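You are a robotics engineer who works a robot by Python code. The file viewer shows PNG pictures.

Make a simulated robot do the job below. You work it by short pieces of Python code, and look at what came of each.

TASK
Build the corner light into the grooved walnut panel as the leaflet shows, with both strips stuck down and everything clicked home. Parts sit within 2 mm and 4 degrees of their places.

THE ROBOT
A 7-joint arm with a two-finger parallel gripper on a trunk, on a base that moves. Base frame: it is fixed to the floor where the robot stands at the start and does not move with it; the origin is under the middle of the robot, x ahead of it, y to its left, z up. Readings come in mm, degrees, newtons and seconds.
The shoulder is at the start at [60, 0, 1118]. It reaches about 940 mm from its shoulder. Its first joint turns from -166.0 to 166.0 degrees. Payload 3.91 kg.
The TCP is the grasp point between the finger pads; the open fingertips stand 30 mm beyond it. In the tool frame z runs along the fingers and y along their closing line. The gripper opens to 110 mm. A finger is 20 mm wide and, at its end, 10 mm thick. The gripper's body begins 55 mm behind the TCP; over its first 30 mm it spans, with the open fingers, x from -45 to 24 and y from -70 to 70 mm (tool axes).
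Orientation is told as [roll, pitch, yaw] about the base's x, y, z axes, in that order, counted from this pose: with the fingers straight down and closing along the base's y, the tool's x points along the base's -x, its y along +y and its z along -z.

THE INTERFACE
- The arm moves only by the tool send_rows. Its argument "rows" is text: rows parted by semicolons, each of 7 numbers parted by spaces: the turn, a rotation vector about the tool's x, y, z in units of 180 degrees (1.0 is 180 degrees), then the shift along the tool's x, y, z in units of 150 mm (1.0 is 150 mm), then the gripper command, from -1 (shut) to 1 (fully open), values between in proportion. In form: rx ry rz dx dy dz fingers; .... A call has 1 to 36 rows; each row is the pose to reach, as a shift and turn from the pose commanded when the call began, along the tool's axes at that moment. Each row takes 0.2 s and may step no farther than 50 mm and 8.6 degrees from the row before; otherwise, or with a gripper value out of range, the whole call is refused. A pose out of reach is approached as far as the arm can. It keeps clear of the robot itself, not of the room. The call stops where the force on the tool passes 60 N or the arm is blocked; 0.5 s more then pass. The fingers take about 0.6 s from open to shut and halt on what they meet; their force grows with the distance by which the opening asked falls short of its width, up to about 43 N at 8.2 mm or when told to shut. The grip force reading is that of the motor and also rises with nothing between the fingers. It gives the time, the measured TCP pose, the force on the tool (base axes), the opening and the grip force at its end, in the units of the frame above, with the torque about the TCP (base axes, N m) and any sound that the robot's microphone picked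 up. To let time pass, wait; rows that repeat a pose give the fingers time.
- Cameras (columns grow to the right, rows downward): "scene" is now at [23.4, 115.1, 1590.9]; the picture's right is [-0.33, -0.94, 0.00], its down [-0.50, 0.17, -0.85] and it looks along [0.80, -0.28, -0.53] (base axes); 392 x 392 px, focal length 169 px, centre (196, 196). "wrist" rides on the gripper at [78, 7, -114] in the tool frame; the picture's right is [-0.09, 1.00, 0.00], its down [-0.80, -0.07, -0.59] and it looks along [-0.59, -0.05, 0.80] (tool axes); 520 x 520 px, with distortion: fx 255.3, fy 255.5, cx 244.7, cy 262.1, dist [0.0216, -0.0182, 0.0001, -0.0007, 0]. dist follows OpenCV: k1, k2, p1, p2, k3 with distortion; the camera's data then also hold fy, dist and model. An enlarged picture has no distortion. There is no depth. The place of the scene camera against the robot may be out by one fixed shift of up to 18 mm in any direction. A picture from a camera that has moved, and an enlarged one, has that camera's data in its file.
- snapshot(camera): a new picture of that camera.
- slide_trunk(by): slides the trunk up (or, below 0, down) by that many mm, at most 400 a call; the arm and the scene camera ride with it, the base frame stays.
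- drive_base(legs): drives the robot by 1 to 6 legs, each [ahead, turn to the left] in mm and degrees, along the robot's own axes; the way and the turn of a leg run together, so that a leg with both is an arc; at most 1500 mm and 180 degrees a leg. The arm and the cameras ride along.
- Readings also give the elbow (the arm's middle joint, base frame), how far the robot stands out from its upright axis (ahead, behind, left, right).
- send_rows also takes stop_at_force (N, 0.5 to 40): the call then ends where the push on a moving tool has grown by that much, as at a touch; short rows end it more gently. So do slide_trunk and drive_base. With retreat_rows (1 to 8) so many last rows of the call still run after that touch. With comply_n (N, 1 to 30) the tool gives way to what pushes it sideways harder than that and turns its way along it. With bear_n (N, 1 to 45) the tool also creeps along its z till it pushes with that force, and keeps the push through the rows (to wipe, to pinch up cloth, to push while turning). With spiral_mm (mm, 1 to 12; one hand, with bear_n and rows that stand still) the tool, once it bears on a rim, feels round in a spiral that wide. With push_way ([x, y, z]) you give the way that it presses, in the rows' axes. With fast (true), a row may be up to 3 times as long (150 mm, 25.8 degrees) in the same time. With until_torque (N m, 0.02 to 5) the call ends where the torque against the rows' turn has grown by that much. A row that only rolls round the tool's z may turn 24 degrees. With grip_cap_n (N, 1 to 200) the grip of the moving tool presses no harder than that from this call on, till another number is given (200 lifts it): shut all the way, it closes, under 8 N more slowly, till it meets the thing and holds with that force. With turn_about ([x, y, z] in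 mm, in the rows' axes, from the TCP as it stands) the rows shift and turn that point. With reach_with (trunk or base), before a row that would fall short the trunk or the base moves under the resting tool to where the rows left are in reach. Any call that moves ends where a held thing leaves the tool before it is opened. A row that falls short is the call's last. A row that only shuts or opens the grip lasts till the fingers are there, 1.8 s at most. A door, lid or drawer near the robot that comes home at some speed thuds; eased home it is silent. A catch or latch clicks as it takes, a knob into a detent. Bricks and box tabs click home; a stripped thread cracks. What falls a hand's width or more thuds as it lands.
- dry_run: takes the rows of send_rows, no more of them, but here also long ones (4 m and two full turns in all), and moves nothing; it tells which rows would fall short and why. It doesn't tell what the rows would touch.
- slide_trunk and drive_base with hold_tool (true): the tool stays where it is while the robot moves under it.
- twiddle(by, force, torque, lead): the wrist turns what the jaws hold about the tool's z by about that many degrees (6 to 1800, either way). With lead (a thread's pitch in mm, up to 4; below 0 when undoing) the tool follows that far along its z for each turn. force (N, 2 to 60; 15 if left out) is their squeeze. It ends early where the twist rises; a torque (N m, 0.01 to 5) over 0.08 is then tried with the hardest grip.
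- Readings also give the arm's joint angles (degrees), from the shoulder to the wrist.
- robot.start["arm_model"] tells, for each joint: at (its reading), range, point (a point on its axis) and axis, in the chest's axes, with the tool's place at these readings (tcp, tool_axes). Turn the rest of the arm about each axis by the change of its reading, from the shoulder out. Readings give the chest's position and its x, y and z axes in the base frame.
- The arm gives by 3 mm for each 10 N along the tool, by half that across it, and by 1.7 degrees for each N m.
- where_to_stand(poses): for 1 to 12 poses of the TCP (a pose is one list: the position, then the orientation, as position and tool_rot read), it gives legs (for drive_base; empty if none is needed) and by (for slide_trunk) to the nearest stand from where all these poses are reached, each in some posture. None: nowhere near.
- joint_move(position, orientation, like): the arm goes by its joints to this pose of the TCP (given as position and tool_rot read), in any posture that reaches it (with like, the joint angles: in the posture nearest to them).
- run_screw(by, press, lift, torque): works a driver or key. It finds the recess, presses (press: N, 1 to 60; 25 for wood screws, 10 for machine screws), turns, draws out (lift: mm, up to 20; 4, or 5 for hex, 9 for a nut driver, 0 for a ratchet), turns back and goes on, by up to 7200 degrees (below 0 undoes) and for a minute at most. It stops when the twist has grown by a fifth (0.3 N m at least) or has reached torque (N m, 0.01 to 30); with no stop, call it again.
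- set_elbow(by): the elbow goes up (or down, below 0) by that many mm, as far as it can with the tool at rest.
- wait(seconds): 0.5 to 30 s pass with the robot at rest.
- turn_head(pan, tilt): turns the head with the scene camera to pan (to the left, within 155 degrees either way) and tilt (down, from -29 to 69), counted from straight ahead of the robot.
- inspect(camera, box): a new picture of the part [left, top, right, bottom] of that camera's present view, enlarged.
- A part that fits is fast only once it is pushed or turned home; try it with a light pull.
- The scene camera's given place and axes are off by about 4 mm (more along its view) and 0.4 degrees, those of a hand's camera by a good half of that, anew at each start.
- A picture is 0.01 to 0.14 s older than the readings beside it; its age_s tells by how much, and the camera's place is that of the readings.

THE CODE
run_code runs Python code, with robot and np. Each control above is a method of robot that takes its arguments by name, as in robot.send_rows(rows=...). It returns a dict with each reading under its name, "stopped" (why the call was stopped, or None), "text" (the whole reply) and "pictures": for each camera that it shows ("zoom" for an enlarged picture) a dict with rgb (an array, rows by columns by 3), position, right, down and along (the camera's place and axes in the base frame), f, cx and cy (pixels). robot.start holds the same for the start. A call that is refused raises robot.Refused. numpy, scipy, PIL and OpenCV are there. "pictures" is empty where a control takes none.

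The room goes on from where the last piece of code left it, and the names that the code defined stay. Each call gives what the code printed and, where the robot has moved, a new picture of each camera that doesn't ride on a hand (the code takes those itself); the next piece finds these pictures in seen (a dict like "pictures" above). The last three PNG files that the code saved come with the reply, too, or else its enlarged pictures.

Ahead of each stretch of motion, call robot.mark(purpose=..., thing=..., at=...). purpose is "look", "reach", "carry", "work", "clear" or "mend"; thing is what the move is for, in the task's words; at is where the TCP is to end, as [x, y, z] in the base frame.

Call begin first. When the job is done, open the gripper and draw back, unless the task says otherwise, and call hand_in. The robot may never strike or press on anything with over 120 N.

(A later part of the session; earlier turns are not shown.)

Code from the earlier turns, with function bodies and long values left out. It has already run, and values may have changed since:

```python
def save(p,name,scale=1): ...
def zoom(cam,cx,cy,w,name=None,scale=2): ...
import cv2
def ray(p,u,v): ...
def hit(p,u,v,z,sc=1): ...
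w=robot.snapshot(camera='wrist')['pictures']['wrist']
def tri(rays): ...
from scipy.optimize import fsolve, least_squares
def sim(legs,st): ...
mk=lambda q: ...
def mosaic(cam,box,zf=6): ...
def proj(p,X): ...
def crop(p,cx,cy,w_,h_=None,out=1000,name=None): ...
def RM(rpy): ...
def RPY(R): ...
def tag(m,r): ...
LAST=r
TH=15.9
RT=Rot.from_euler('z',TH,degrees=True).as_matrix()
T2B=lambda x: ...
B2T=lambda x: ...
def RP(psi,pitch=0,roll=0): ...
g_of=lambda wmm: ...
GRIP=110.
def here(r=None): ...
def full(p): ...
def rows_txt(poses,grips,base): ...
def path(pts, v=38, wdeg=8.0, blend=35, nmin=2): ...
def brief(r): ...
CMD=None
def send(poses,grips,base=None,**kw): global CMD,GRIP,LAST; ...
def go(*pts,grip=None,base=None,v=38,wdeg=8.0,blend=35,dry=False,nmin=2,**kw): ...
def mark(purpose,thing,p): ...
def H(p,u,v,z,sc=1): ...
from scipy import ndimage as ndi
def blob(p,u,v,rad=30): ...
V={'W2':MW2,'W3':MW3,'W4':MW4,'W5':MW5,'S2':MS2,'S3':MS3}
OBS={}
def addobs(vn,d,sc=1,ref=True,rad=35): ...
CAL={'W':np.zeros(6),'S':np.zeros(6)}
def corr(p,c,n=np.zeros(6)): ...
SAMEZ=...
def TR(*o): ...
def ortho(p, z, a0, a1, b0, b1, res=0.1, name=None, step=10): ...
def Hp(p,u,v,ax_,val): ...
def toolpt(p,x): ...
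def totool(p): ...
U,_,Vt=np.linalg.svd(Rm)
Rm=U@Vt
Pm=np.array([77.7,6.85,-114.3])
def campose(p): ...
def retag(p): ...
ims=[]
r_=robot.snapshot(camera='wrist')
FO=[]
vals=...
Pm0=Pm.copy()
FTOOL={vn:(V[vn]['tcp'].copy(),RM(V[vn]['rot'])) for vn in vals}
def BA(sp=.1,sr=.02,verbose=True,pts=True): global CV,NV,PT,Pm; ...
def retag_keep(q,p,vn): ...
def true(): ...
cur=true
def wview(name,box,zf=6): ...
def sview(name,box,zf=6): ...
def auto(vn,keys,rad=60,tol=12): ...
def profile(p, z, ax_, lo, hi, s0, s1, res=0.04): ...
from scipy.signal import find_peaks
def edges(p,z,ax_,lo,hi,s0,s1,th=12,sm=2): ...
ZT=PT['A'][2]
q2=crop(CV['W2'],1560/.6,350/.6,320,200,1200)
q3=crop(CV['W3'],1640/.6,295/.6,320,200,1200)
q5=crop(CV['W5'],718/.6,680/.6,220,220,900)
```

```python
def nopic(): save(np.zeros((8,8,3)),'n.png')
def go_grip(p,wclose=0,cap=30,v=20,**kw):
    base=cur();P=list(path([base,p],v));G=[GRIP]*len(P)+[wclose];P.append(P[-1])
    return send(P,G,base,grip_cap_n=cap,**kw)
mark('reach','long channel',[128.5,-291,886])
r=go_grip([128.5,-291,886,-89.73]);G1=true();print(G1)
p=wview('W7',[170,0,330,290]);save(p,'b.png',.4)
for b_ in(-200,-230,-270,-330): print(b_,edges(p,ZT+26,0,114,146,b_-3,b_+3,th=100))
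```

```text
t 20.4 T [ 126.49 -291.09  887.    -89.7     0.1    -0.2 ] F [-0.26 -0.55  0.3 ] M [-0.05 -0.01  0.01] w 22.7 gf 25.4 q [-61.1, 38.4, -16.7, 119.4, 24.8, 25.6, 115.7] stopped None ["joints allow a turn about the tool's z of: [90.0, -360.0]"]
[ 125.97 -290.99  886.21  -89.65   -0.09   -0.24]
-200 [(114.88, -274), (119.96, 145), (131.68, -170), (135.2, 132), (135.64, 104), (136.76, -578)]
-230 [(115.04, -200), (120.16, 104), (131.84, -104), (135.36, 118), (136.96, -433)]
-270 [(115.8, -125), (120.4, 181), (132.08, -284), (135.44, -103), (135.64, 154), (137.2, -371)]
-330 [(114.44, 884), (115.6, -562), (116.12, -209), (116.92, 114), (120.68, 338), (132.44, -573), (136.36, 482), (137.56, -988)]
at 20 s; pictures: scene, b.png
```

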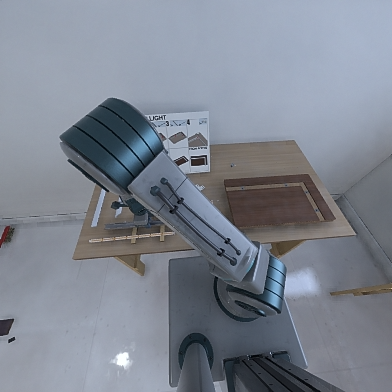

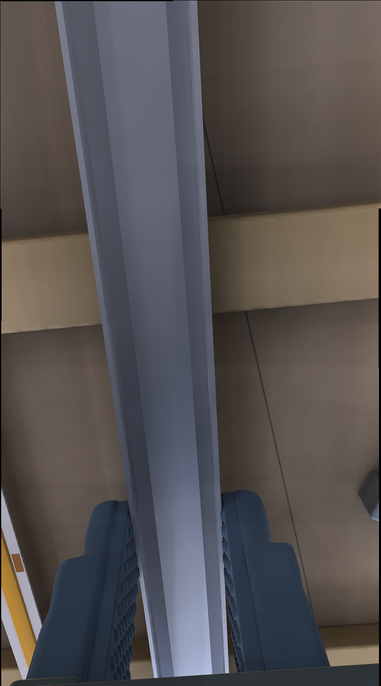

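```python
def M4(p):
    p=full(p);M=np.eye(4);M[:3,:3]=RP(*p[3:]);M[:3,3]=T2B(p[:3]);return M
def P6(M,ref=0):
    e=RPY(M[:3,:3]);y=e[2]-TH;y+=360*round((ref-y)/360);return np.r_[B2T(M[:3,3]),y,e[1],e[0]]
moves=[([111.79,-855.56,1195.5,.8,0,0],[210,-700,1115,-24],[210.03,-699.7,1116.78,-23.99,-.26,-.24]),
([209.1,-699.76,1116.1,-24.1,-.2,-.2],[160,-425,1055,-78],[161.49,-423.82,1056.21,-77.73,.12,-.02]),
([161.51,-423.92,1056.21,-77.73,.12,-.02],[129.9,-290.5,925,-89.9],[129.88,-289.52,922.67,-90.12,-.01,.04]),
([129.88,-289.52,922.67,-90.12,-.01,.04],[128.5,-291,886,-89.73],G1)]
CH=M4([111.84,-855.87,1195.42,.77,-.02,-.01])
for b0,t,tr in moves:
    CH=CH@np.linalg.inv(M4(b0))@M4(t);print(P6(CH),np.array(tr)-P6(CH))
print(LAST['text'])
nopic()
```

```text
[ 210.16 -700.38 1114.93  -24.03   -0.02   -0.  ] [-0.13  0.68  1.85  0.04 -0.24 -0.24]
[ 160.64 -425.41 1055.12  -77.93    0.27   -0.03] [ 0.85  1.59  1.09  0.2  -0.15  0.01]
[ 129.41 -291.55  924.26  -90.1     0.14   -0.04] [ 0.47  2.03 -1.59 -0.02 -0.15  0.08]
[ 127.98 -292.94  887.59  -89.71    0.15   -0.08] [-2.01  1.95 -1.38  0.06 -0.24 -0.16]
clock: 20.4
position: [769.4, -47.3, 887.0]
tool_rot: [-0.2, 0.1, -73.8]
contact_force: [-0.1, -0.6, 0.3]
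torque: [-0.05, -0.02, 0.01]
width: 22.7
gripper_force: 25.4
joint angles: [-61.1, 38.4, -16.7, 119.4, 24.8, 25.6, 115.7]
elbow: [650.7, -184.6, 1393.3]
joints allow a turn about the tool's z of: [90.0, -360.0]
trunk travel left (down, up): [-563.0, 47.0]
robot x, y, heading: [525.3, -452.6, 16.8]
stands out: [412.0, 254.0, 422.0, 258.0]
chest position: [522.9, -454.1, 1118.3]
chest axes: [[0.9576, 0.2882, 0.0], [-0.2882, 0.9576, -0.0002], [0.0, 0.0002, 1.0]]
head pan, tilt: [-5.9, 55.1]
at 20 s; pictures: n.png
```

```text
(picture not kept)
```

```python
LOG=[]
def send(poses,grips,base=None,**kw):
    global LAST,CMD,GRIP,CH,TRUE
    base=CMD if base is None else base
    if np.isscalar(grips):grips=[grips]*len(poses)
    poses=[full(p) for p in poses]
    r=robot.send_rows(rows=rows_txt(poses,grips,base),**kw);LAST=r;CMD=np.array(poses[-1]);GRIP=grips[-1]
    CH=CH@np.linalg.inv(M4(base))@M4(CMD);TRUE=true()
    ex=[l for l in r['text'].split('\n') if not l.startswith(('clock','position','tool_rot','contact_force','torque','width','gripper_force','joint angles','elbow','trunk travel','robot x','stands out','chest','head pan','joints allow'))]
    print('t',r['clock'],'TRUE',TRUE,'err',TRUE-CMD,'vsCH',TRUE-P6(CH,TRUE[3]),'\n  F',np.array(r['contact_force'])@RT,'M',np.array(r['torque'])@RT,'w',r['width'],'gf',r['gripper_force'],'q',r['joint angles'],'trunk',r['chest position'][2],ex)
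    LOG.append(dict(ch=P6(CH,TRUE[3]),true=TRUE,q=np.array(r['joint angles']),stopped=r['stopped'],F=r['contact_force'],poses=poses,base=base,chest=r['chest position'],axes=r['chest axes']))
    if r['stopped']: CMD=TRUE.copy();CH=M4(TRUE)
    return r
mark('carry','long channel',[269.6,-851,916])
r=go([128,-293,965,-89.7],[269.6,-800,965,-89.7],[269.6,-851,932,-89.74],blend=60)
p=wview('W8',[130,0,370,290]);save(p,'b.png',.5)
p=sview('S8',[205,160,270,225]);save(p,'a.png',2)
```

```text
t 24.6 TRUE [ 270.09 -854.15  931.41  -89.68    0.06   -0.24] err [ 0.49 -3.15 -0.59  0.06  0.06 -0.24] vsCH [-0.85 -0.87 -0.03  0.12 -0.18 -0.41] 
  F [ 1.06 -0.3  -0.6 ] M [ 0.03 -0.01 -0.01] w 22.7 gf 25.4 q [12.4, 39.3, -22.8, 107.0, 23.4, 38.5, 41.3] trunk 1117.7 []
at 25 s; pictures: scene, b.png, a.png
```

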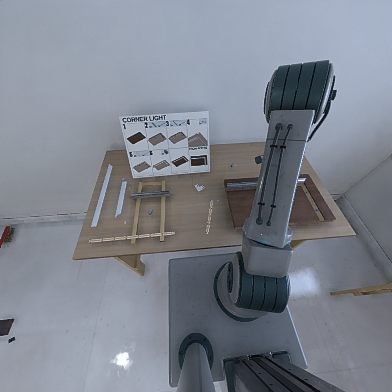

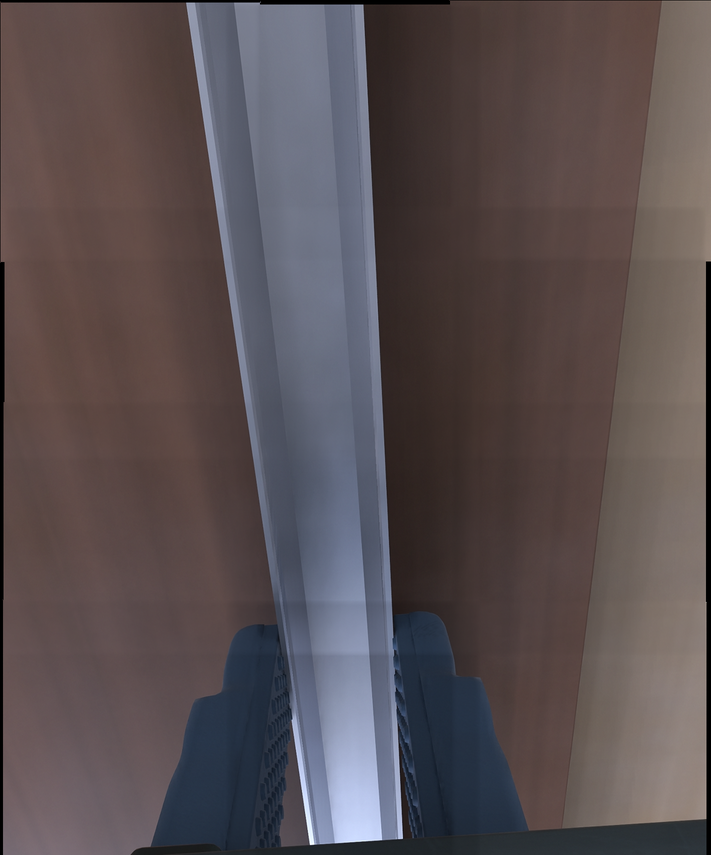

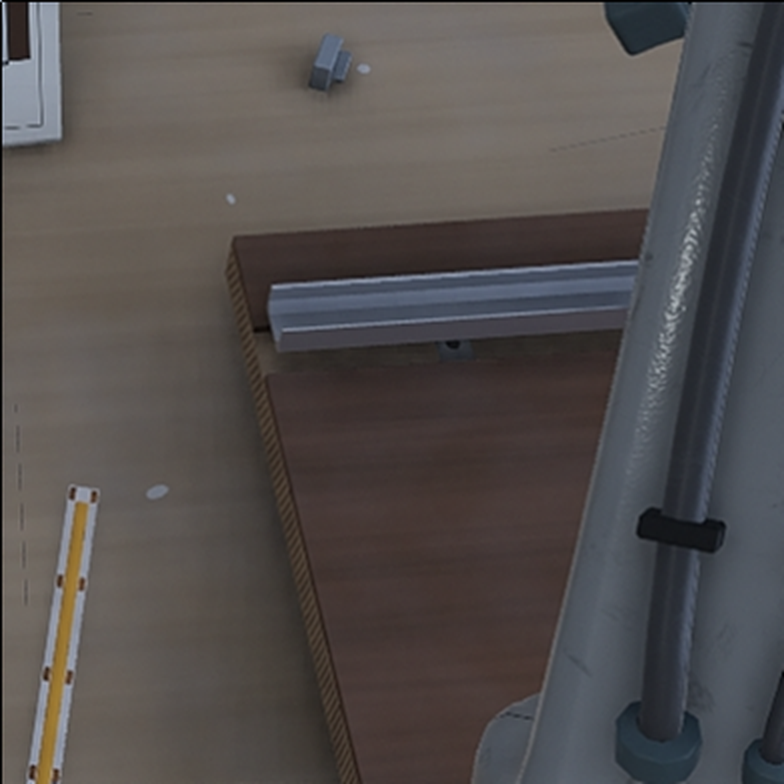

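```python
ZP=ZT+46
zc=TRUE[2]-G1[2]+ZT+26
for b_ in(-765,-795,-835,-895): print(b_,edges(CV['W8'],zc,0,254,286,b_-3,b_+3,th=100),edges(CV['W8'],ZP,0,320,335,b_-3,b_+3,th=40))
for vn,b_ in(('W4',-670),('W4',-765),('W4',-835),('W3',-765),('W3',-895),('W3',-1000)): print(vn,b_,edges(CV[vn],ZP,0,250,335,b_-3,b_+3,th=25))
p=sview('S8b',[285,150,350,215])
save(np.vstack([np.hstack([ortho(CV['S8'],z,240,300,-705,-645,.12),ortho(p,z,240,300,-1070,-1010,.12)]) for z in(zc,ZP)]),'a.png')
```

```text
-765 [(257.88, 785), (259.04, -293), (259.56, -104), (264.12, 261), (275.84, -128), (279.36, 149), (279.8, 122), (280.92, -865)] [(327.4, -47), (327.64, 223)]
-795 [(258.0, 638), (259.16, -243), (264.28, 109), (279.52, 137), (281.08, -780)] [(327.48, -59), (327.76, 169)]
-835 [(258.24, 233), (259.4, 158), (259.92, -195), (264.48, 186), (276.2, -464), (279.52, -147), (279.72, 239), (280.16, 138), (281.32, -812)] [(327.72, -76), (328.0, 175)]
-895 [(258.56, 1245), (259.72, -649), (260.24, -257), (261.04, 196), (264.76, 345), (276.48, -611), (280.44, 547), (281.6, -1241), (283.2, 147)] [(327.96, -91), (328.24, 161)]
W4 -670 [(256.68, -78), (257.08, 77), (279.32, -162), (281.08, 98), (328.64, -34), (329.16, 156)]
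W4 -765 [(257.12, -56), (257.56, 94), (279.8, -146), (281.52, 125), (282.08, -36), (329.04, -29), (329.56, 118)]
W4 -835 [(257.44, -47), (257.92, 85), (280.16, -136), (281.92, 132), (282.44, -58), (329.4, -35), (329.92, 116)]
W3 -765 [(257.6, 77), (279.08, -119), (281.64, 96), (329.64, 104)]
W3 -895 [(258.28, 52), (279.64, -157), (282.2, 128), (282.84, -43), (330.2, 99)]
W3 -1000 [(258.76, 63), (280.16, -96), (282.64, 127), (283.4, -37), (330.6, 84)]
at 25 s; pictures: a.png
```

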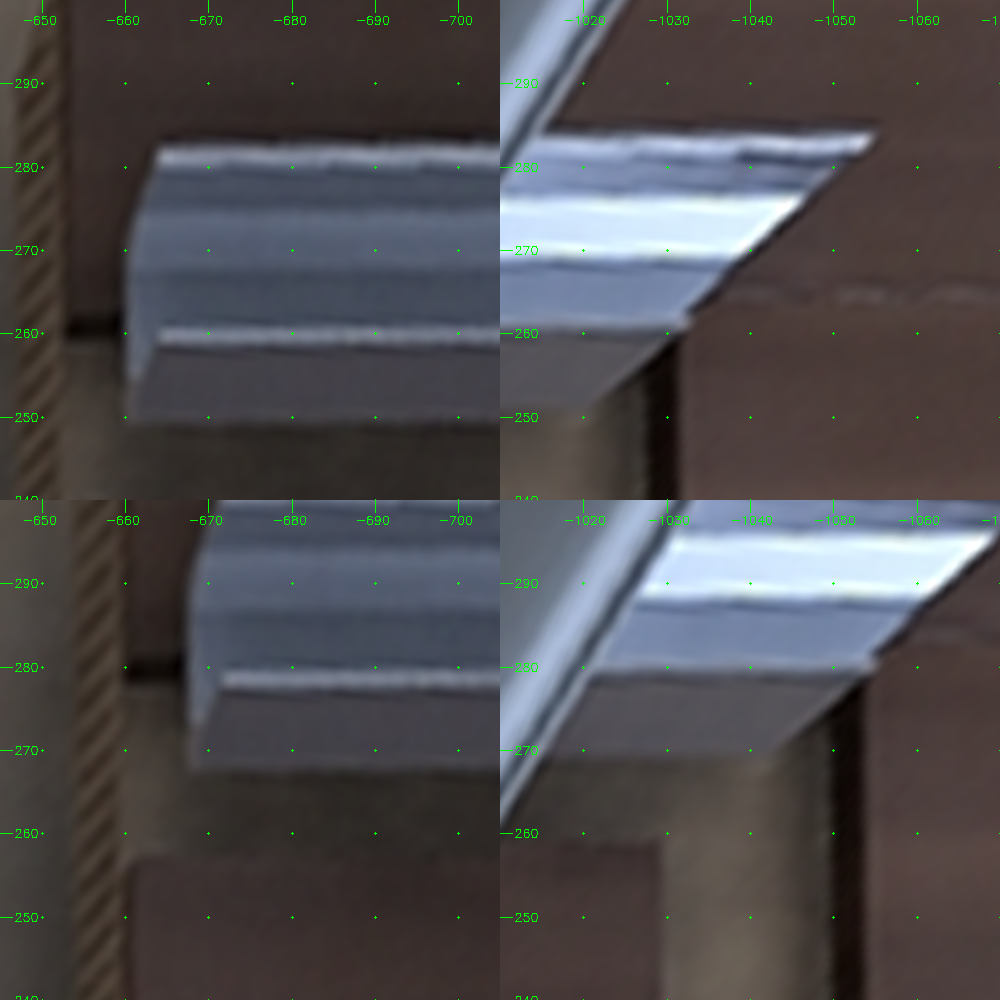

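```python
for vn in('S3','S6','S8'):
    print(vn,B2T(V[vn]['position']),edges(CV[vn],ZP,0,250,335,-675,-720,th=5,sm=8))
    for k in('B','E','A'):
        uv=proj(CV[vn],T2B(PT[k]));print(k,blob(V[vn],*uv,12)[0]-uv,end=' ')
    print()
uv=proj(CV['W7'],T2B(PT['l2f']));x,n=blob(V['W7'],18/.4,562/.4,60);print(uv,x,H(CV['W7'],*x,PT['l2f'][2]),PT['l2f'])
for i in range(3): print(true())
print(here(),V['W8']['tcp'],B2T(V['W8']['tcp']))
save(np.hstack([ortho(CV[v_],ZT,60,200,-340,-200,.2) for v_ in('W6','W7')]),'a.png')
```

```text
S3 [-218.77 -473.79 1552.4 ] [(257.36, 31), (272.76, -8), (278.12, -58), (281.32, 56), (282.84, -7), (327.64, -6), (329.4, 44)]
B [ 0.3  -0.04] E [ 0.07 -0.14] A [0.   0.05] 
S6 [-218.21 -473.64 1552.8 ] [(257.36, 27), (272.72, -8), (278.2, -46), (281.28, 42), (283.28, -8), (329.44, 42), (331.36, -6)]
B [ 0.05 -0.15] E [ 0.   -0.03] A [-4.91  4.04] 
S8 [-217.97 -473.92 1552.9 ] [(265.84, -5), (267.76, 32), (269.72, -5), (275.92, -12), (277.68, 79), (279.6, -65), (281.36, 6), (287.04, 21), (291.88, 8), (294.16, -30), (296.2, 7), (297.88, -7), (299.96, 69), (302.24, -106), (304.52, 12), (329.44, 37), (331.88, -5)]
B [ 0.14 -0.02] E [-0.01 -0.19] A [-0.05  0.04] 
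[  57.95 1406.2 ] [  43.95 1408.27] [  77.89 -300.96  851.08] [  79.59 -300.82  851.08]
[ 270.09 -854.15  931.41  -89.68    0.06   -0.24]
[ 270.09 -854.15  931.41  -89.68    0.06   -0.24]
[ 270.09 -854.15  931.41  -89.68    0.06   -0.24]
[ 270.23 -854.53  933.    -89.6     0.3    -0.1 ] [1061.75 -549.47  931.41] [ 270.09 -854.15  931.41]
at 25 s; pictures: a.png
```

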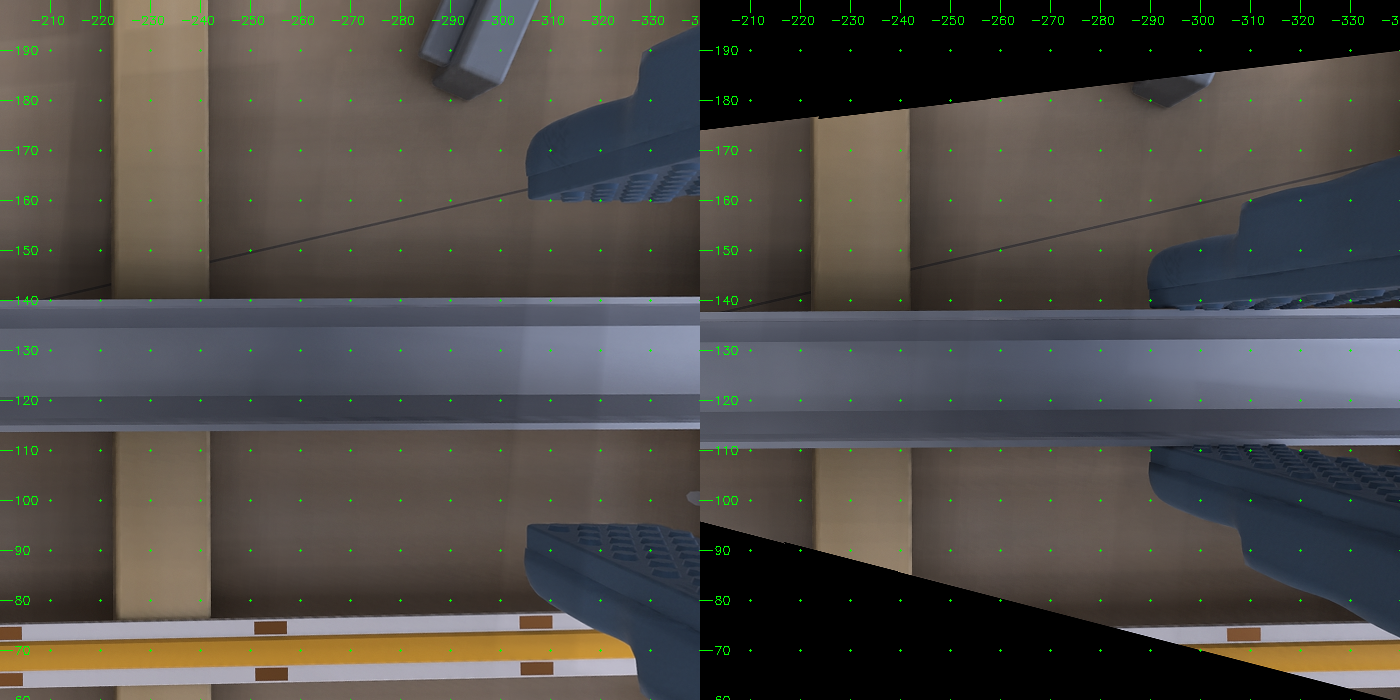

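```python
r=go([268.3,-850.9,921.8,-89.72,0,-.24],v=10)
def meas_long(name,zc,bs=(-765,-795,-835,-895)):
    p=wview(name,[180,0,370,290])
    for b_ in bs:
        e=edges(p,zc,0,254,286,b_-3,b_+3,th=150);f=edges(p,ZP,0,322,335,b_-3,b_+3,th=60)
        f=max(f,key=lambda x:x[1])[0] if f else np.nan
        print(b_,'edges',e[0],e[-1],'w %.2f'%(e[-1][0]-e[0][0]),'panel edge',f,'centre off %.2f'%(e[-1][0]-11.52-(f-60)))
    return p
zc=TRUE[2]-G1[2]+ZT+26
meas_long('W9',zc)
pa=sview('S9',[205,160,270,225]);pb=sview('S9b',[285,150,350,215])
print(edges(pa,zc,0,250,290,-670,-700,th=25,sm=8),edges(pb,zc,0,250,290,-1018,-1026,th=25,sm=8))
print('end',edges(pa,zc,1,-670,-652,257.8,258.6,th=10,sm=8),edges(pa,zc,1,-670,-652,279.4,280.2,th=10,sm=8),'panel',edges(pa,ZP,1,-670,-652,215,250,th=5,sm=8),edges(CV['W4'],ZP,1,-670,-652,215,250,th=15))
save(np.hstack([ortho(pa,zc,240,300,-705,-645,.12),ortho(pb,zc,240,300,-1070,-1010,.12)]),'a.png')
```

```text
t 25.3 TRUE [ 270.74 -848.41  922.7   -89.7     0.05   -0.04] err [2.44 2.49 0.9  0.02 0.05 0.2 ] vsCH [ 1.51  1.59  0.87  0.14 -0.13 -0.21] 
  F [ 0.36 -0.21 -0.5 ] M [ 0.01 -0.01  0.03] w 22.7 gf 25.8 q [12.3, 40.0, -22.2, 107.8, 24.0, 36.9, 41.1] trunk 1117.7 []
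-765 edges (258.68, 622) (281.76, -922) w 23.08 panel edge 330.24 centre off 0.00
-795 edges (258.84, 581) (281.88, -775) w 23.04 panel edge 330.36 centre off 0.00
-835 edges (259.04, 334) (282.08, -994) w 23.04 panel edge 330.56 centre off 0.00
-895 edges (259.28, 563) (282.4, -596) w 23.12 panel edge 330.8 centre off 0.08
[(256.68, 86), (258.48, -70), (272.6, -28), (278.08, 71), (280.2, -110)] [(258.8, 67), (265.28, -30), (267.16, 125), (274.32, -112), (279.28, 71), (281.32, -149)]
end [(-658.64, -18), (-655.0, -43), (-652.56, 20)] [(-665.52, 14), (-658.88, -77), (-655.08, 23), (-653.64, -20), (-652.44, 15)] panel [(-661.24, -22), (-659.72, 22), (-658.28, -6), (-654.0, -6)] [(-661.0, -73), (-660.6, 77)]
at 25 s; pictures: scene, a.png
```

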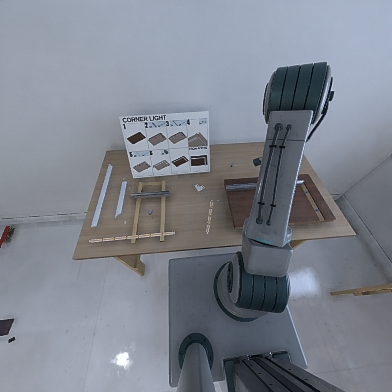

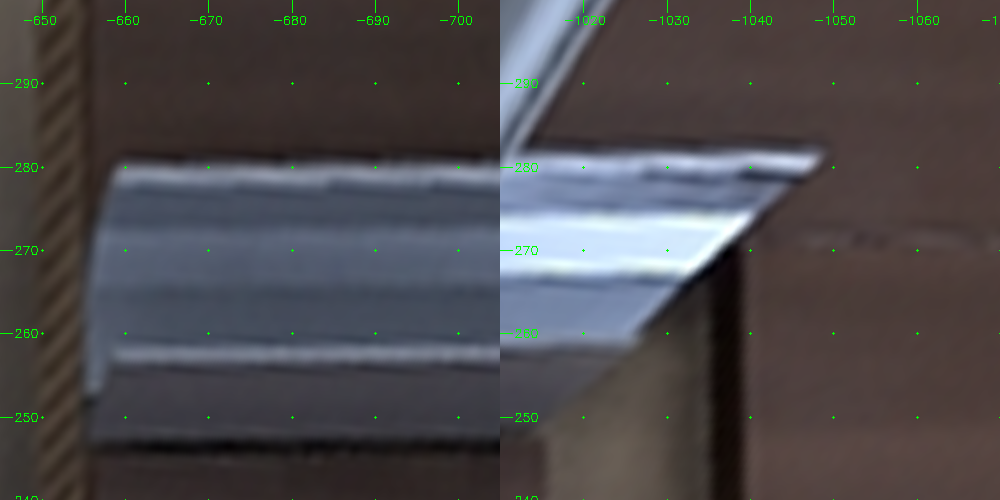

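```python
def rel(*ds,v=3,grip=None,hold=0,**kw):
    base=CMD.copy();pts=[base]+[base+full(d) for d in ds]
    P=list(path(pts,v,blend=1));P+=[P[-1]]*hold
    return send(P,GRIP if grip is None else grip,base,**kw)
r=rel([0,-.6,-3.5],[0,-1.7,-5.3],stop_at_force=4)
zc=zc-5.3
meas_long('W10',zc)
pa=sview('S10',[205,160,270,225])
print(edges(pa,zc,0,250,290,-670,-700,th=25,sm=8))
print('end',edges(pa,zc,1,-670,-652,257.4,258.2,th=10,sm=8),edges(pa,zc,1,-670,-652,279.2,280.,th=10,sm=8))
save(crop(pa,135,175,110,80,900),'a.png')
```

```text
t 26.5 TRUE [ 268.21 -848.77  921.25  -89.67    0.09   -0.07] err [-0.09  3.83  4.75  0.05  0.09  0.17] vsCH [-1.05  2.91  4.73  0.17 -0.09 -0.23] 
  F [-0.64 -1.9  -0.4 ] M [-0.03  0.01 -0.02] w 22.7 gf 25.3 q [12.4, 40.2, -22.2, 107.8, 24.1, 36.7, 41.1] trunk 1117.6 ["stopped in row 3: the force on the tool changed by as much as was asked; the commanded pose now lies on the row's line, as far along as the tool got"]
-765 edges (255.64, 594) (279.36, -862) w 23.72 panel edge 328.08 centre off -0.24
-795 edges (255.8, 614) (279.52, -752) w 23.72 panel edge 328.2 centre off -0.20
-835 edges (256.0, 378) (279.72, -956) w 23.72 panel edge 328.44 centre off -0.24
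-895 edges (256.28, 1222) (280.0, -1286) w 23.72 panel edge 328.72 centre off -0.24
[(258.96, 84), (260.8, -67), (274.96, -26), (280.52, 73), (282.6, -111)]
end [(-659.32, 49), (-656.52, -59), (-654.36, 27), (-652.68, -21)] [(-667.88, 12), (-659.28, -50), (-656.92, 21), (-654.24, 12), (-652.76, -14)]
at 26 s; pictures: scene, a.png
```

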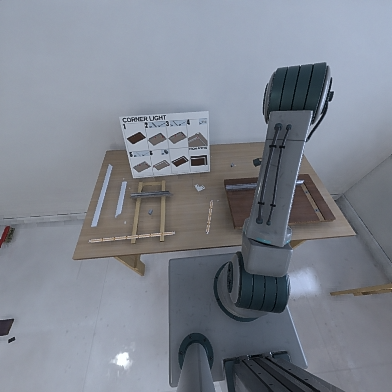

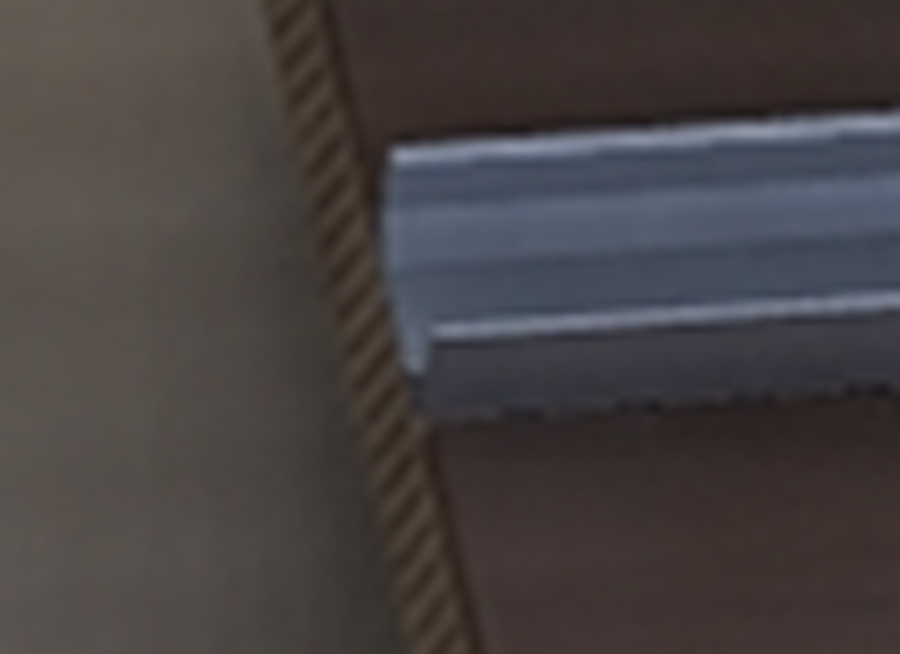

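```python
r=rel([.35,-1.2,0],[.35,-1.2,-3],hold=3)
zc=TRUE[2]-G1[2]+ZT+26
meas_long('W11',zc)
pa=sview('S11',[205,160,270,225])
print(zc,edges(pa,zc,0,250,290,-670,-700,th=25,sm=8))
print('end',edges(pa,zc,1,-670,-652,257.0,257.8,th=10,sm=8),edges(pa,zc,1,-670,-652,278.8,279.6,th=10,sm=8))
save(crop(pa,135,175,110,80,700),'a.png')
```

```text
t 27.5 TRUE [ 269.97 -849.66  917.77  -89.7     0.09   -0.19] err [ 1.41  0.31 -0.48 -0.03 -0.   -0.12] vsCH [ 1.41  0.31 -0.48 -0.03 -0.   -0.12] 
  F [-3.21 -0.33  1.2 ] M [0.03 0.12 0.04] w 22.7 gf 25.4 q [12.5, 40.5, -22.1, 107.6, 24.1, 36.7, 41.1] trunk 1118.9 ['mean force: [-2.76, -0.54, 0.7]']
-765 edges (257.96, 605) (281.0, -878) w 23.04 panel edge 329.32 centre off 0.16
-795 edges (258.04, 573) (281.12, -768) w 23.08 panel edge 329.4 centre off 0.20
-835 edges (258.2, 378) (281.28, -965) w 23.08 panel edge 329.6 centre off 0.16
-895 edges (258.4, 810) (281.52, -823) w 23.12 panel edge 329.84 centre off 0.16
895.4790198168554 [(257.28, 88), (259.08, -67), (273.16, -34), (278.72, 75), (280.84, -110)]
end [(-666.88, -10), (-665.32, 11), (-660.44, -26), (-658.64, 19), (-656.36, -68), (-654.32, 27), (-652.64, -21)] [(-665.2, -12), (-661.8, 22), (-659.68, -106), (-656.52, 20), (-654.0, 12), (-652.64, -14)]
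at 28 s; pictures: scene, a.png
```

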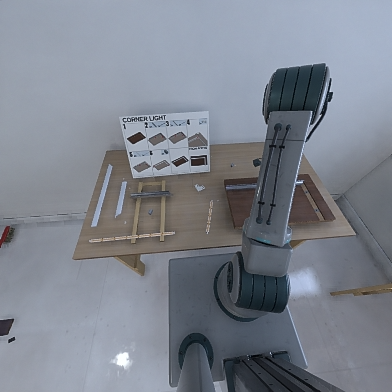

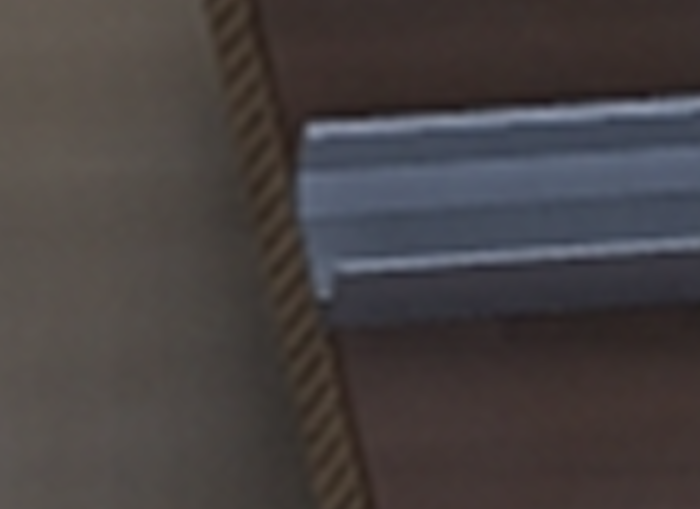

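```python
mark('work','long channel',[269.6,-850.6,916])
r=rel([-.4,-.6,-.3],[-.4,-.6,-8],hold=2)
print(r['text'])
nopic()
```

```text
t 29.0 TRUE [ 268.46 -850.25  917.47  -89.7     0.08   -0.13] err [ 0.3   0.32  7.22 -0.03 -0.01 -0.06] vsCH [ 0.3   0.32  7.22 -0.03 -0.01 -0.06] 
  F [-3.64  1.45 17.3 ] M [ 0.04  0.14 -0.02] w 22.7 gf 25.3 q [12.7, 40.8, -21.9, 107.5, 24.3, 36.6, 40.9] trunk 1118.2 ['mean force: [-4.37, 0.13, 17.44]', 'heard: snap']
clock: 29.0
position: [1059.4, -546.2, 917.1]
tool_rot: [-0.1, 0.2, -73.8]
contact_force: [-3.9, 0.4, 17.3]
mean force: [-4.37, 0.13, 17.44]
torque: [0.0, 0.15, -0.02]
width: 22.7
gripper_force: 25.3
joint angles: [12.7, 40.8, -21.9, 107.5, 24.3, 36.6, 40.9]
elbow: [854.1, -430.8, 1382.6]
joints allow a turn about the tool's z of: [160.0, -280.0]
trunk travel left (down, up): [-563.0, 47.0]
robot x, y, heading: [525.3, -452.6, 16.8]
stands out: [547.0, 254.0, 258.0, 303.0]
chest position: [522.3, -455.1, 1118.2]
chest axes: [[0.9576, 0.2882, 0.0012], [-0.2882, 0.9576, -0.0007], [-0.0014, 0.0003, 1.0]]
head pan, tilt: [-5.9, 55.1]
heard: snap
at 29 s; pictures: scene, n.png
```

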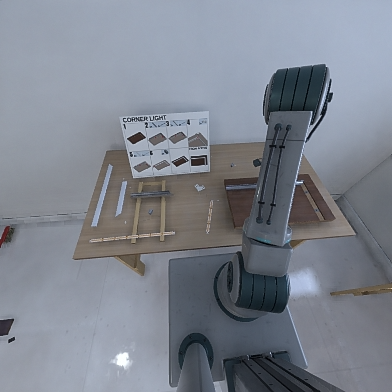

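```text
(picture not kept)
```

```python
zc=ZT+56
pa=sview('S12',[205,160,270,225]);pb=sview('S12b',[285,150,350,215])
print(zc,edges(pa,zc,0,250,290,-670,-700,th=25,sm=8),edges(pb,zc,0,250,290,-1020,-1027,th=25,sm=8))
r=rel([0,0,9.0],v=5,hold=3)
pa=sview('S13',[205,160,270,225]);pb=sview('S13b',[285,150,350,215])
print(zc,edges(pa,zc,0,250,290,-670,-700,th=25,sm=8),edges(pb,zc,0,250,290,-1020,-1027,th=25,sm=8))
print('end',edges(pa,zc,1,-670,-652,257.4,258.2,th=10,sm=8),edges(pa,zc,1,-670,-652,279.5,280.2,th=10,sm=8))
save(np.hstack([ortho(pa,zc,240,300,-705,-645,.12),ortho(pb,zc,240,300,-1070,-1010,.12)]),'a.png')
```

```text
893.9239652798608 [(257.08, 96), (258.92, -73), (272.92, -33), (278.56, 75), (280.64, -112)] [(259.04, 75), (267.68, 114), (274.88, -105), (279.84, 72), (281.92, -159)]
t 30.5 TRUE [ 268.51 -850.22  917.43  -89.69    0.11   -0.16] err [ 0.35  0.35 -1.82 -0.02  0.02 -0.09] vsCH [ 0.35  0.35 -1.82 -0.02  0.02 -0.09] 
  F [-3.41  1.91 -4.7 ] M [-0.05  0.01 -0.05] w 22.7 gf 24.9 q [12.7, 40.6, -21.9, 107.8, 24.3, 36.5, 40.8] trunk 1117.3 ['mean force: [-3.56, 1.39, -5.03]']
893.9239652798608 [(257.08, 100), (258.88, -76), (273.0, -35), (278.56, 79), (280.64, -112)] [(259.24, 75), (265.92, -29), (267.72, 114), (269.52, -25), (274.96, -99), (279.96, 79), (282.0, -165)]
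end [(-662.16, 10), (-660.6, -46), (-659.04, 15), (-657.0, -44), (-653.36, 25)] [(-663.56, -10), (-662.04, 12), (-660.16, -91), (-656.64, 26), (-655.24, -20), (-653.52, 23)]
at 31 s; pictures: scene, a.png
```

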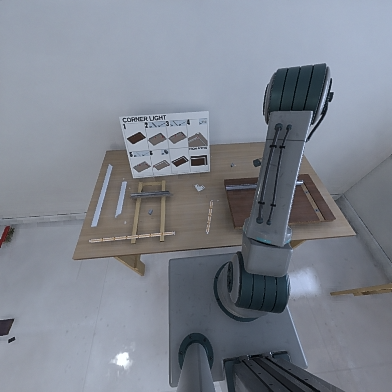

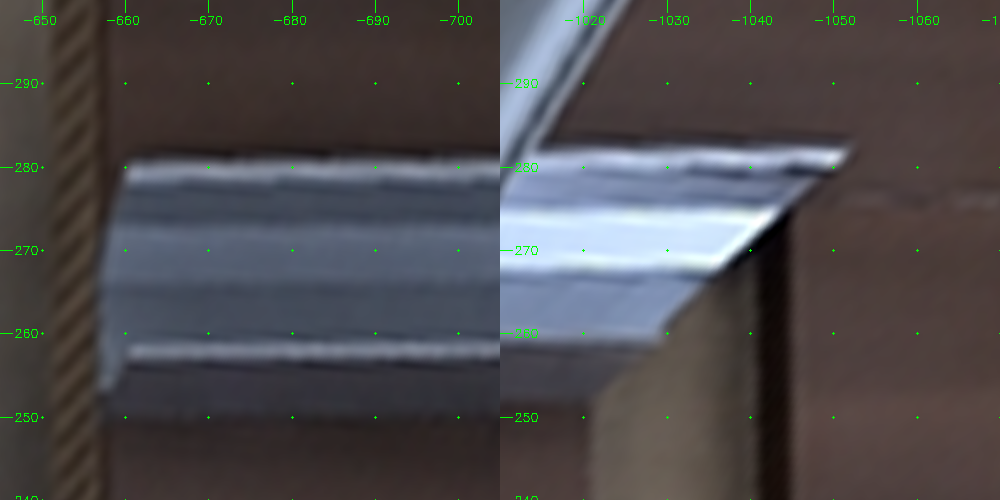

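```python
zc=ZT+26
for vn,b_ in(('W5',-290),('W5',-370),('W6',-260),('W6',-330)): print(vn,b_,edges(CV[vn],zc,0,266,300,b_-3,b_+3,th=60))
save(np.hstack([ortho(CV['S3'],zc,260,310,-215,-165),ortho(CV['W5'],zc,260,310,-415,-365),ortho(CV['W3'],zc,260,310,-415,-365)]),'a.png')
for vn,a_ in(('W3',80),('W3',190),('W2',80),('W2',250),('W4',180),('W4',250)): print(vn,a_,edges(CV[vn],ZP,1,-1110,-1020,a_-3,a_+3,th=30))
for vn in('W2','W3'): print(vn,edges(CV[vn],ZP,0,64,76,-1000,-1020,th=20),edges(CV[vn],ZP,0,64,76,-1060,-1080,th=20))
```

```text
W5 -290 [(268.08, 300), (273.2, 251), (274.32, -227), (274.6, 130), (285.68, -125), (291.08, -231), (294.4, 256), (295.16, 93), (296.32, -426)]
W5 -370 [(268.52, 231), (273.64, 220), (274.72, -211), (275.04, 135), (286.12, -93), (291.56, -182), (294.88, 195), (295.64, 186), (296.8, -326)]
W6 -260 [(272.76, 304), (273.92, -234), (280.48, 110), (282.64, -64)]
W6 -330 [(273.12, 425), (274.28, -183), (280.84, 102), (287.8, -350), (294.08, 293), (295.12, 132), (296.24, -558)]
W3 80 [(-1101.92, -161), (-1054.44, -95), (-1051.96, 122), (-1029.64, -89)]
W3 190 [(-1101.48, -179), (-1053.68, -94), (-1051.4, 99), (-1029.32, -92)]
W2 80 [(-1101.92, -156), (-1054.32, -93), (-1051.92, 112), (-1029.68, -72)]
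W2 250 [(-1051.12, 60), (-1028.92, -75)]
W4 180 [(-1102.28, -167), (-1054.8, -135), (-1049.2, 122), (-1030.0, -85)]
W4 250 [(-1102.8, 30), (-1102.04, -196), (-1101.28, 31), (-1054.44, -91), (-1048.92, 102), (-1029.72, -96)]
W2 [(64.28, 105), (64.68, -118), (65.12, 126), (65.56, -137), (66.0, 139), (66.44, -129), (66.88, 138), (67.36, -134), (67.8, 147), (68.28, -146), (68.76, 166), (69.32, -173), (69.8, 30), (70.56, 47), (71.04, -44)] [(64.96, -131), (65.44, 132), (65.88, -133), (66.32, 133), (66.76, -134), (67.24, 145), (67.68, -142), (68.16, 153), (68.6, -153), (69.08, 183), (69.64, -193), (70.12, 46), (70.84, 73), (71.36, -55)]
W3 [(68.28, 25), (69.2, 21), (69.72, 45), (70.08, -123), (70.52, 56), (70.92, -40)] [(68.68, -115), (69.96, 39), (70.36, -122), (70.8, 91), (71.2, -49)]
at 31 s; pictures: a.png
```

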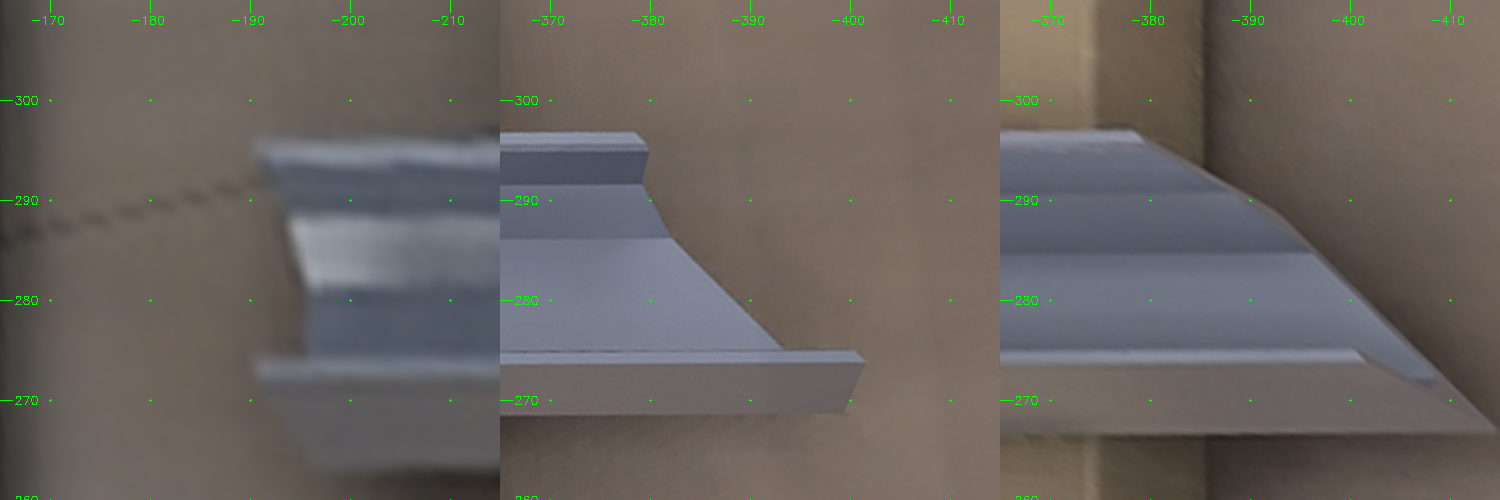

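```python
def release(thing,wopen=46,up=35):
    base=CMD.copy();top=base+full([0,0,up]);mark('clear',thing,top)
    P=[base]+list(path([base,top],25));return send(P,wopen,base)
release('long channel')
mark('reach','short channel',[284.6,-280,886.5])
r=go([275,-780,965,-89.7],[284.6,-330,955,-89.7],[284.6,-280,912,-89.72],base=CMD,blend=60)
p=wview('W14',[0,0,520,290],4);save(p,'a.png',.7)
for b_ in(-200,-260,-330): print(b_,edges(p,ZT+26,0,266,300,b_-3,b_+3,th=150))
print(edges(p,ZT+26,1,-196,-185,273,274,th=30))
```

```text
t 32.1 TRUE [ 269.43 -850.28  953.91  -89.72    0.11    0.02] err [ 1.27  0.29 -0.34 -0.05  0.02  0.09] vsCH [ 1.27  0.29 -0.34 -0.05  0.02  0.09] 
  F [-0.4   0.43 -0.1 ] M [-0.02  0.02 -0.01] w 45.4 gf 0.1 q [11.1, 36.7, -24.1, 107.3, 22.1, 40.7, 42.6] trunk 1117.4 []
t 36.2 TRUE [ 285.61 -280.69  911.82  -89.69   -0.07    0.32] err [ 1.01 -0.69 -0.18  0.03 -0.07  0.32] vsCH [ 1.01 -0.69 -0.18  0.03 -0.07  0.32] 
  F [ 0.37 -0.52  0.  ] M [-0.01 -0.01  0.01] w 45.4 gf 0.2 q [-50.9, 47.9, -21.7, 93.1, 23.2, 43.2, 109.2] trunk 1117.4 []
-200 [(272.12, 211), (273.32, -214), (278.28, 154), (295.36, -438)]
-260 [(274.08, -196), (278.56, 151), (290.52, -193), (295.64, -396)]
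-330 [(272.72, 760), (273.92, -317), (274.44, -185), (278.84, 230), (290.84, -379), (294.8, 332), (296.0, -798)]
[(-191.28, -56)]
at 36 s; pictures: scene, a.png
```

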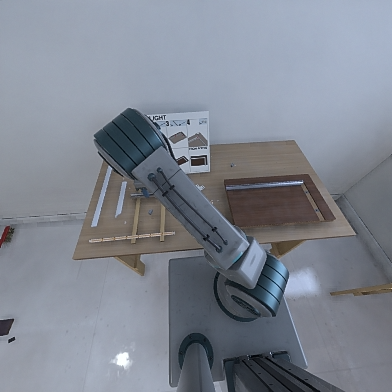

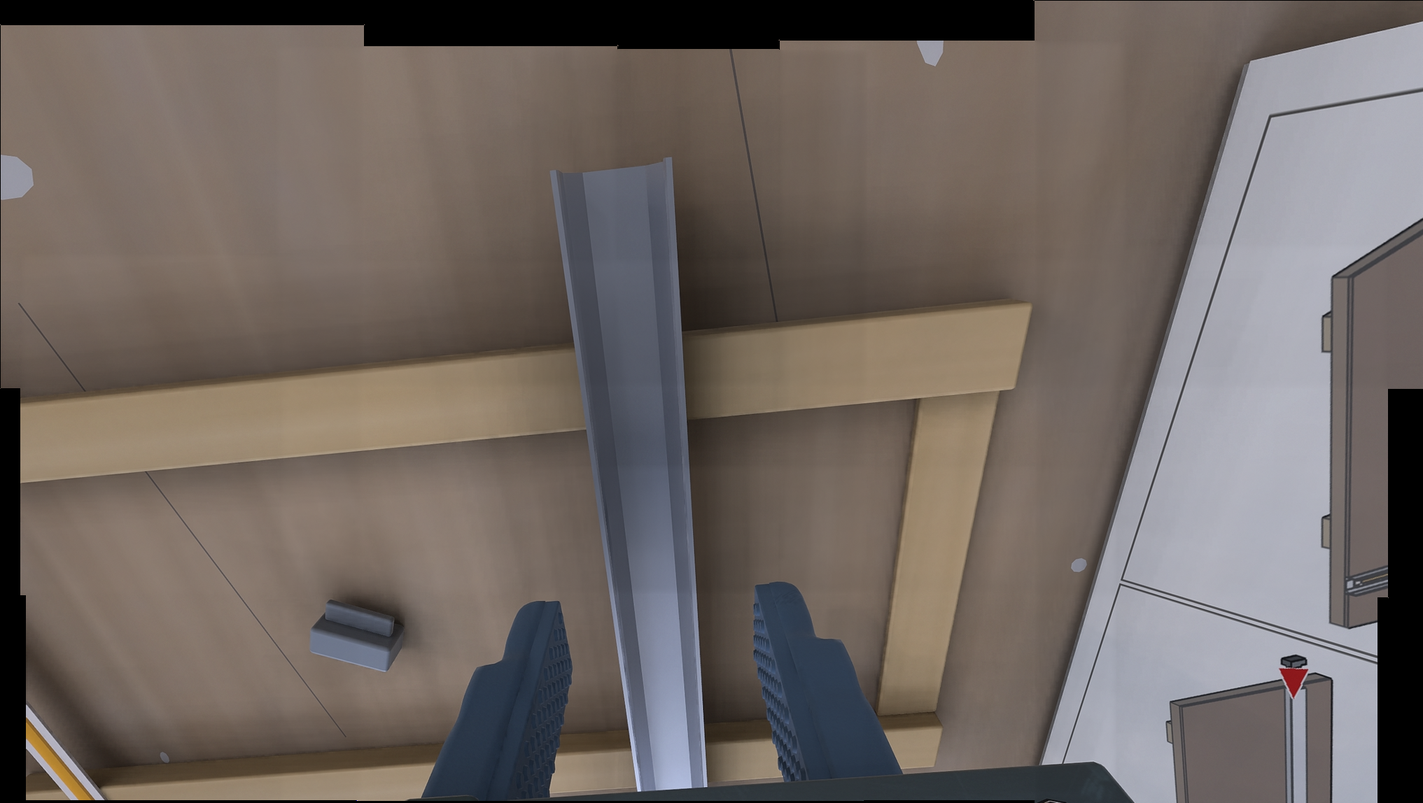

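```python
r=go_grip([284.1,-280.7,886.3,-89.72,-.07,.15]);G2=TRUE.copy()
mark('carry','short channel',[160,-1041.4,916.5])
r=go([284,-283,965,-89.7],[245,-700,975,-42],[160,-1020,965,-2],[158,-1041.4,934,.27],base=TRUE,blend=60)
p=wview('W15',[90,0,370,290]);save(p,'a.png',.5)
zc=TRUE[2]-G2[2]+ZT+26
def meas_short(p,zc,as_=(80,120,200)):
    for a_ in as_:
        e=edges(p,zc,1,-1058,-1025,a_-3,a_+3,th=150);f=edges(p,ZP,1,-1107,-1095,a_-3,a_+3,th=60)
        f=min(f,key=lambda x:x[1])[0] if f else np.nan
        print(a_,'edges',e[0],e[-1],'w %.2f'%(e[-1][0]-e[0][0]),'panel edge',f,'centre off %.2f'%(e[-1][0]-11.52-(f+60)))
    c=e[-1][0]-.6-.5
    print('end',edges(p,zc,0,62,78,c-.2,c+.2,th=60),'panel',edges(p,ZP,0,62,78,-1000,-1020,th=40),edges(p,ZP,0,62,78,-1065,-1085,th=40))
meas_short(p,zc)
```

```text
t 37.8 TRUE [ 283.23 -278.75  887.87  -89.71   -0.09    0.05] err [-0.87  1.95  1.57  0.01 -0.02 -0.1 ] vsCH [ 0.28  1.23  1.39  0.04 -0.09  0.22] 
  F [ 0.71 -0.41 -0.7 ] M [ 0.01 -0.04  0.01] w 22.4 gf 20.9 q [-50.2, 50.4, -20.6, 92.9, 24.2, 41.2, 108.6] trunk 1117.4 []
t 43.1 TRUE [  158.08 -1040.36   930.5      0.12     0.09     0.32] err [ 0.08  1.04 -3.5  -0.15  0.09  0.32] vsCH [ 0.72  2.24 -1.48 -0.11 -0.13  0.24] 
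  F [-0.36 -0.52 -0.9 ] M [ 0.01 -0.02 -0.02] w 22.3 gf 25.3 q [51.0, 41.4, -4.0, 98.4, 4.1, 40.6, -56.4] trunk 1117.4 []
80 edges (-1052.16, 715) (-1028.92, -721) w 23.24 panel edge -1100.64 centre off 0.20
120 edges (-1052.08, 588) (-1028.88, -623) w 23.20 panel edge -1100.84 centre off 0.44
200 edges (-1052.0, 754) (-1028.8, -760) w 23.20 panel edge -1100.4 centre off 0.08
end [(68.76, 239)] panel [(69.32, -192), (69.72, -63)] [(69.6, -276)]
at 43 s; pictures: scene, a.png
```

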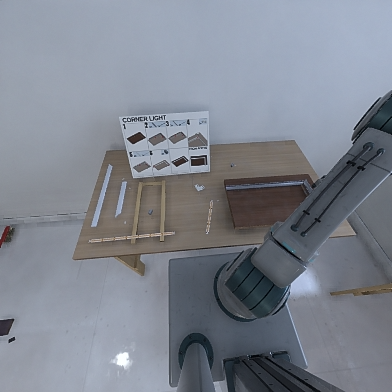

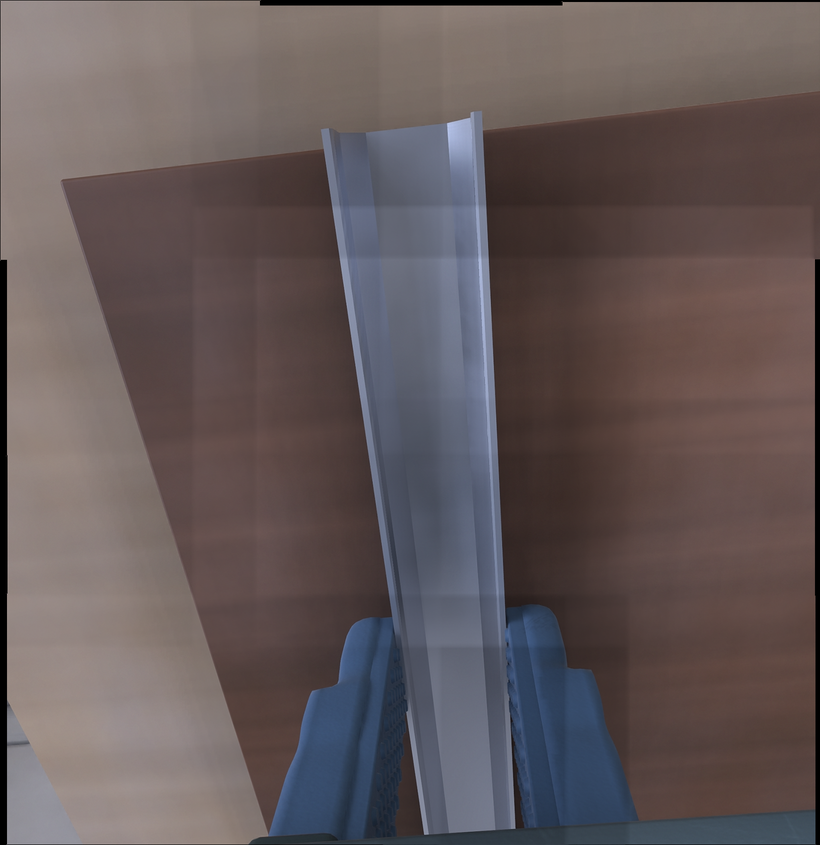

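```python
r=rel([-.6,-.1,-8,.2,0,-.15],v=8)
def meas_short(p,zc,as_=(80,120,160,200)):
    for a_ in as_:
        e=edges(p,zc,1,-1058,-1025,a_-3,a_+3,th=150);f=edges(p,ZP,1,-1107,-1095,a_-3,a_+3,th=50)
        print(a_,'edges',e[0],e[-1],'w %.2f'%(e[-1][0]-e[0][0]),'panel edge',f,'centre-60 %.2f'%(e[-1][0]-11.52-60))
    c=edges(p,zc,1,-1058,-1025,75,80,th=150)[-1][0]-.6
    print('end',edges(p,zc,0,62,78,c-.2,c+.2,th=60),'panel',edges(p,ZP,0,62,78,-1005,-1020,th=40),edges(p,ZP,0,62,78,-1065,-1085,th=40))
p=wview('W16',[100,0,345,290]);meas_short(p,TRUE[2]-23);nopic()
```

```text
t 44.1 TRUE [  157.58 -1042.05   922.55     0.2     -0.08     0.19] err [ 0.18 -0.55 -3.45 -0.27 -0.08  0.34] vsCH [ 0.85  0.65 -1.44 -0.23 -0.3   0.26] 
  F [ 0.67 -0.92  0.8 ] M [ 0.01 -0.07 -0.01] w 22.3 gf 26.0 q [51.3, 42.3, -3.9, 98.3, 4.3, 39.6, -56.7] trunk 1117.4 []
80 edges (-1053.88, 729) (-1029.92, -213) w 23.96 panel edge [(-1101.56, -192), (-1101.2, -209)] centre-60 -1101.44
120 edges (-1053.76, 569) (-1029.64, -337) w 24.12 panel edge [(-1101.24, -141), (-1100.92, -109)] centre-60 -1101.16
160 edges (-1047.36, 227) (-1030.92, -161) w 16.44 panel edge [(-1100.92, -178)] centre-60 -1102.44
200 edges (-1053.6, 779) (-1028.72, 165) w 24.88 panel edge [(-1100.64, -230)] centre-60 -1100.24
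end [(71.32, -204)] panel [(69.72, -199), (70.12, -58)] [(70.16, -246)]
at 44 s; pictures: scene, n.png
```

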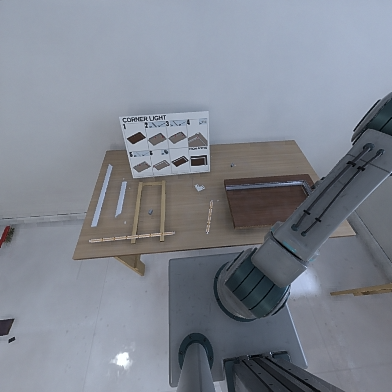

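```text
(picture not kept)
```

```python
save(p,'a.png',.5)
for a_ in(80,120,200):print(edges(p,TRUE[2]-23,1,-1058,-1025,a_-3,a_+3,th=100))
print(edges(p,TRUE[2]-23,0,62,78,-1053.5,-1053.1,th=60))
```

```text
[(-1053.88, 729), (-1052.72, -223), (-1032.36, 287), (-1031.92, -242), (-1030.76, -881), (-1030.12, 226), (-1029.92, -213)]
[(-1053.76, 569), (-1052.6, -290), (-1052.08, -131), (-1032.28, 261), (-1031.84, -187), (-1030.68, -732), (-1029.84, 298), (-1029.64, -337)]
[(-1053.6, 779), (-1052.44, -413), (-1047.28, 222), (-1035.56, -242), (-1031.64, 185), (-1030.52, -330), (-1029.2, -537), (-1028.72, 165)]
[(68.48, 320)]
at 44 s; pictures: a.png
```

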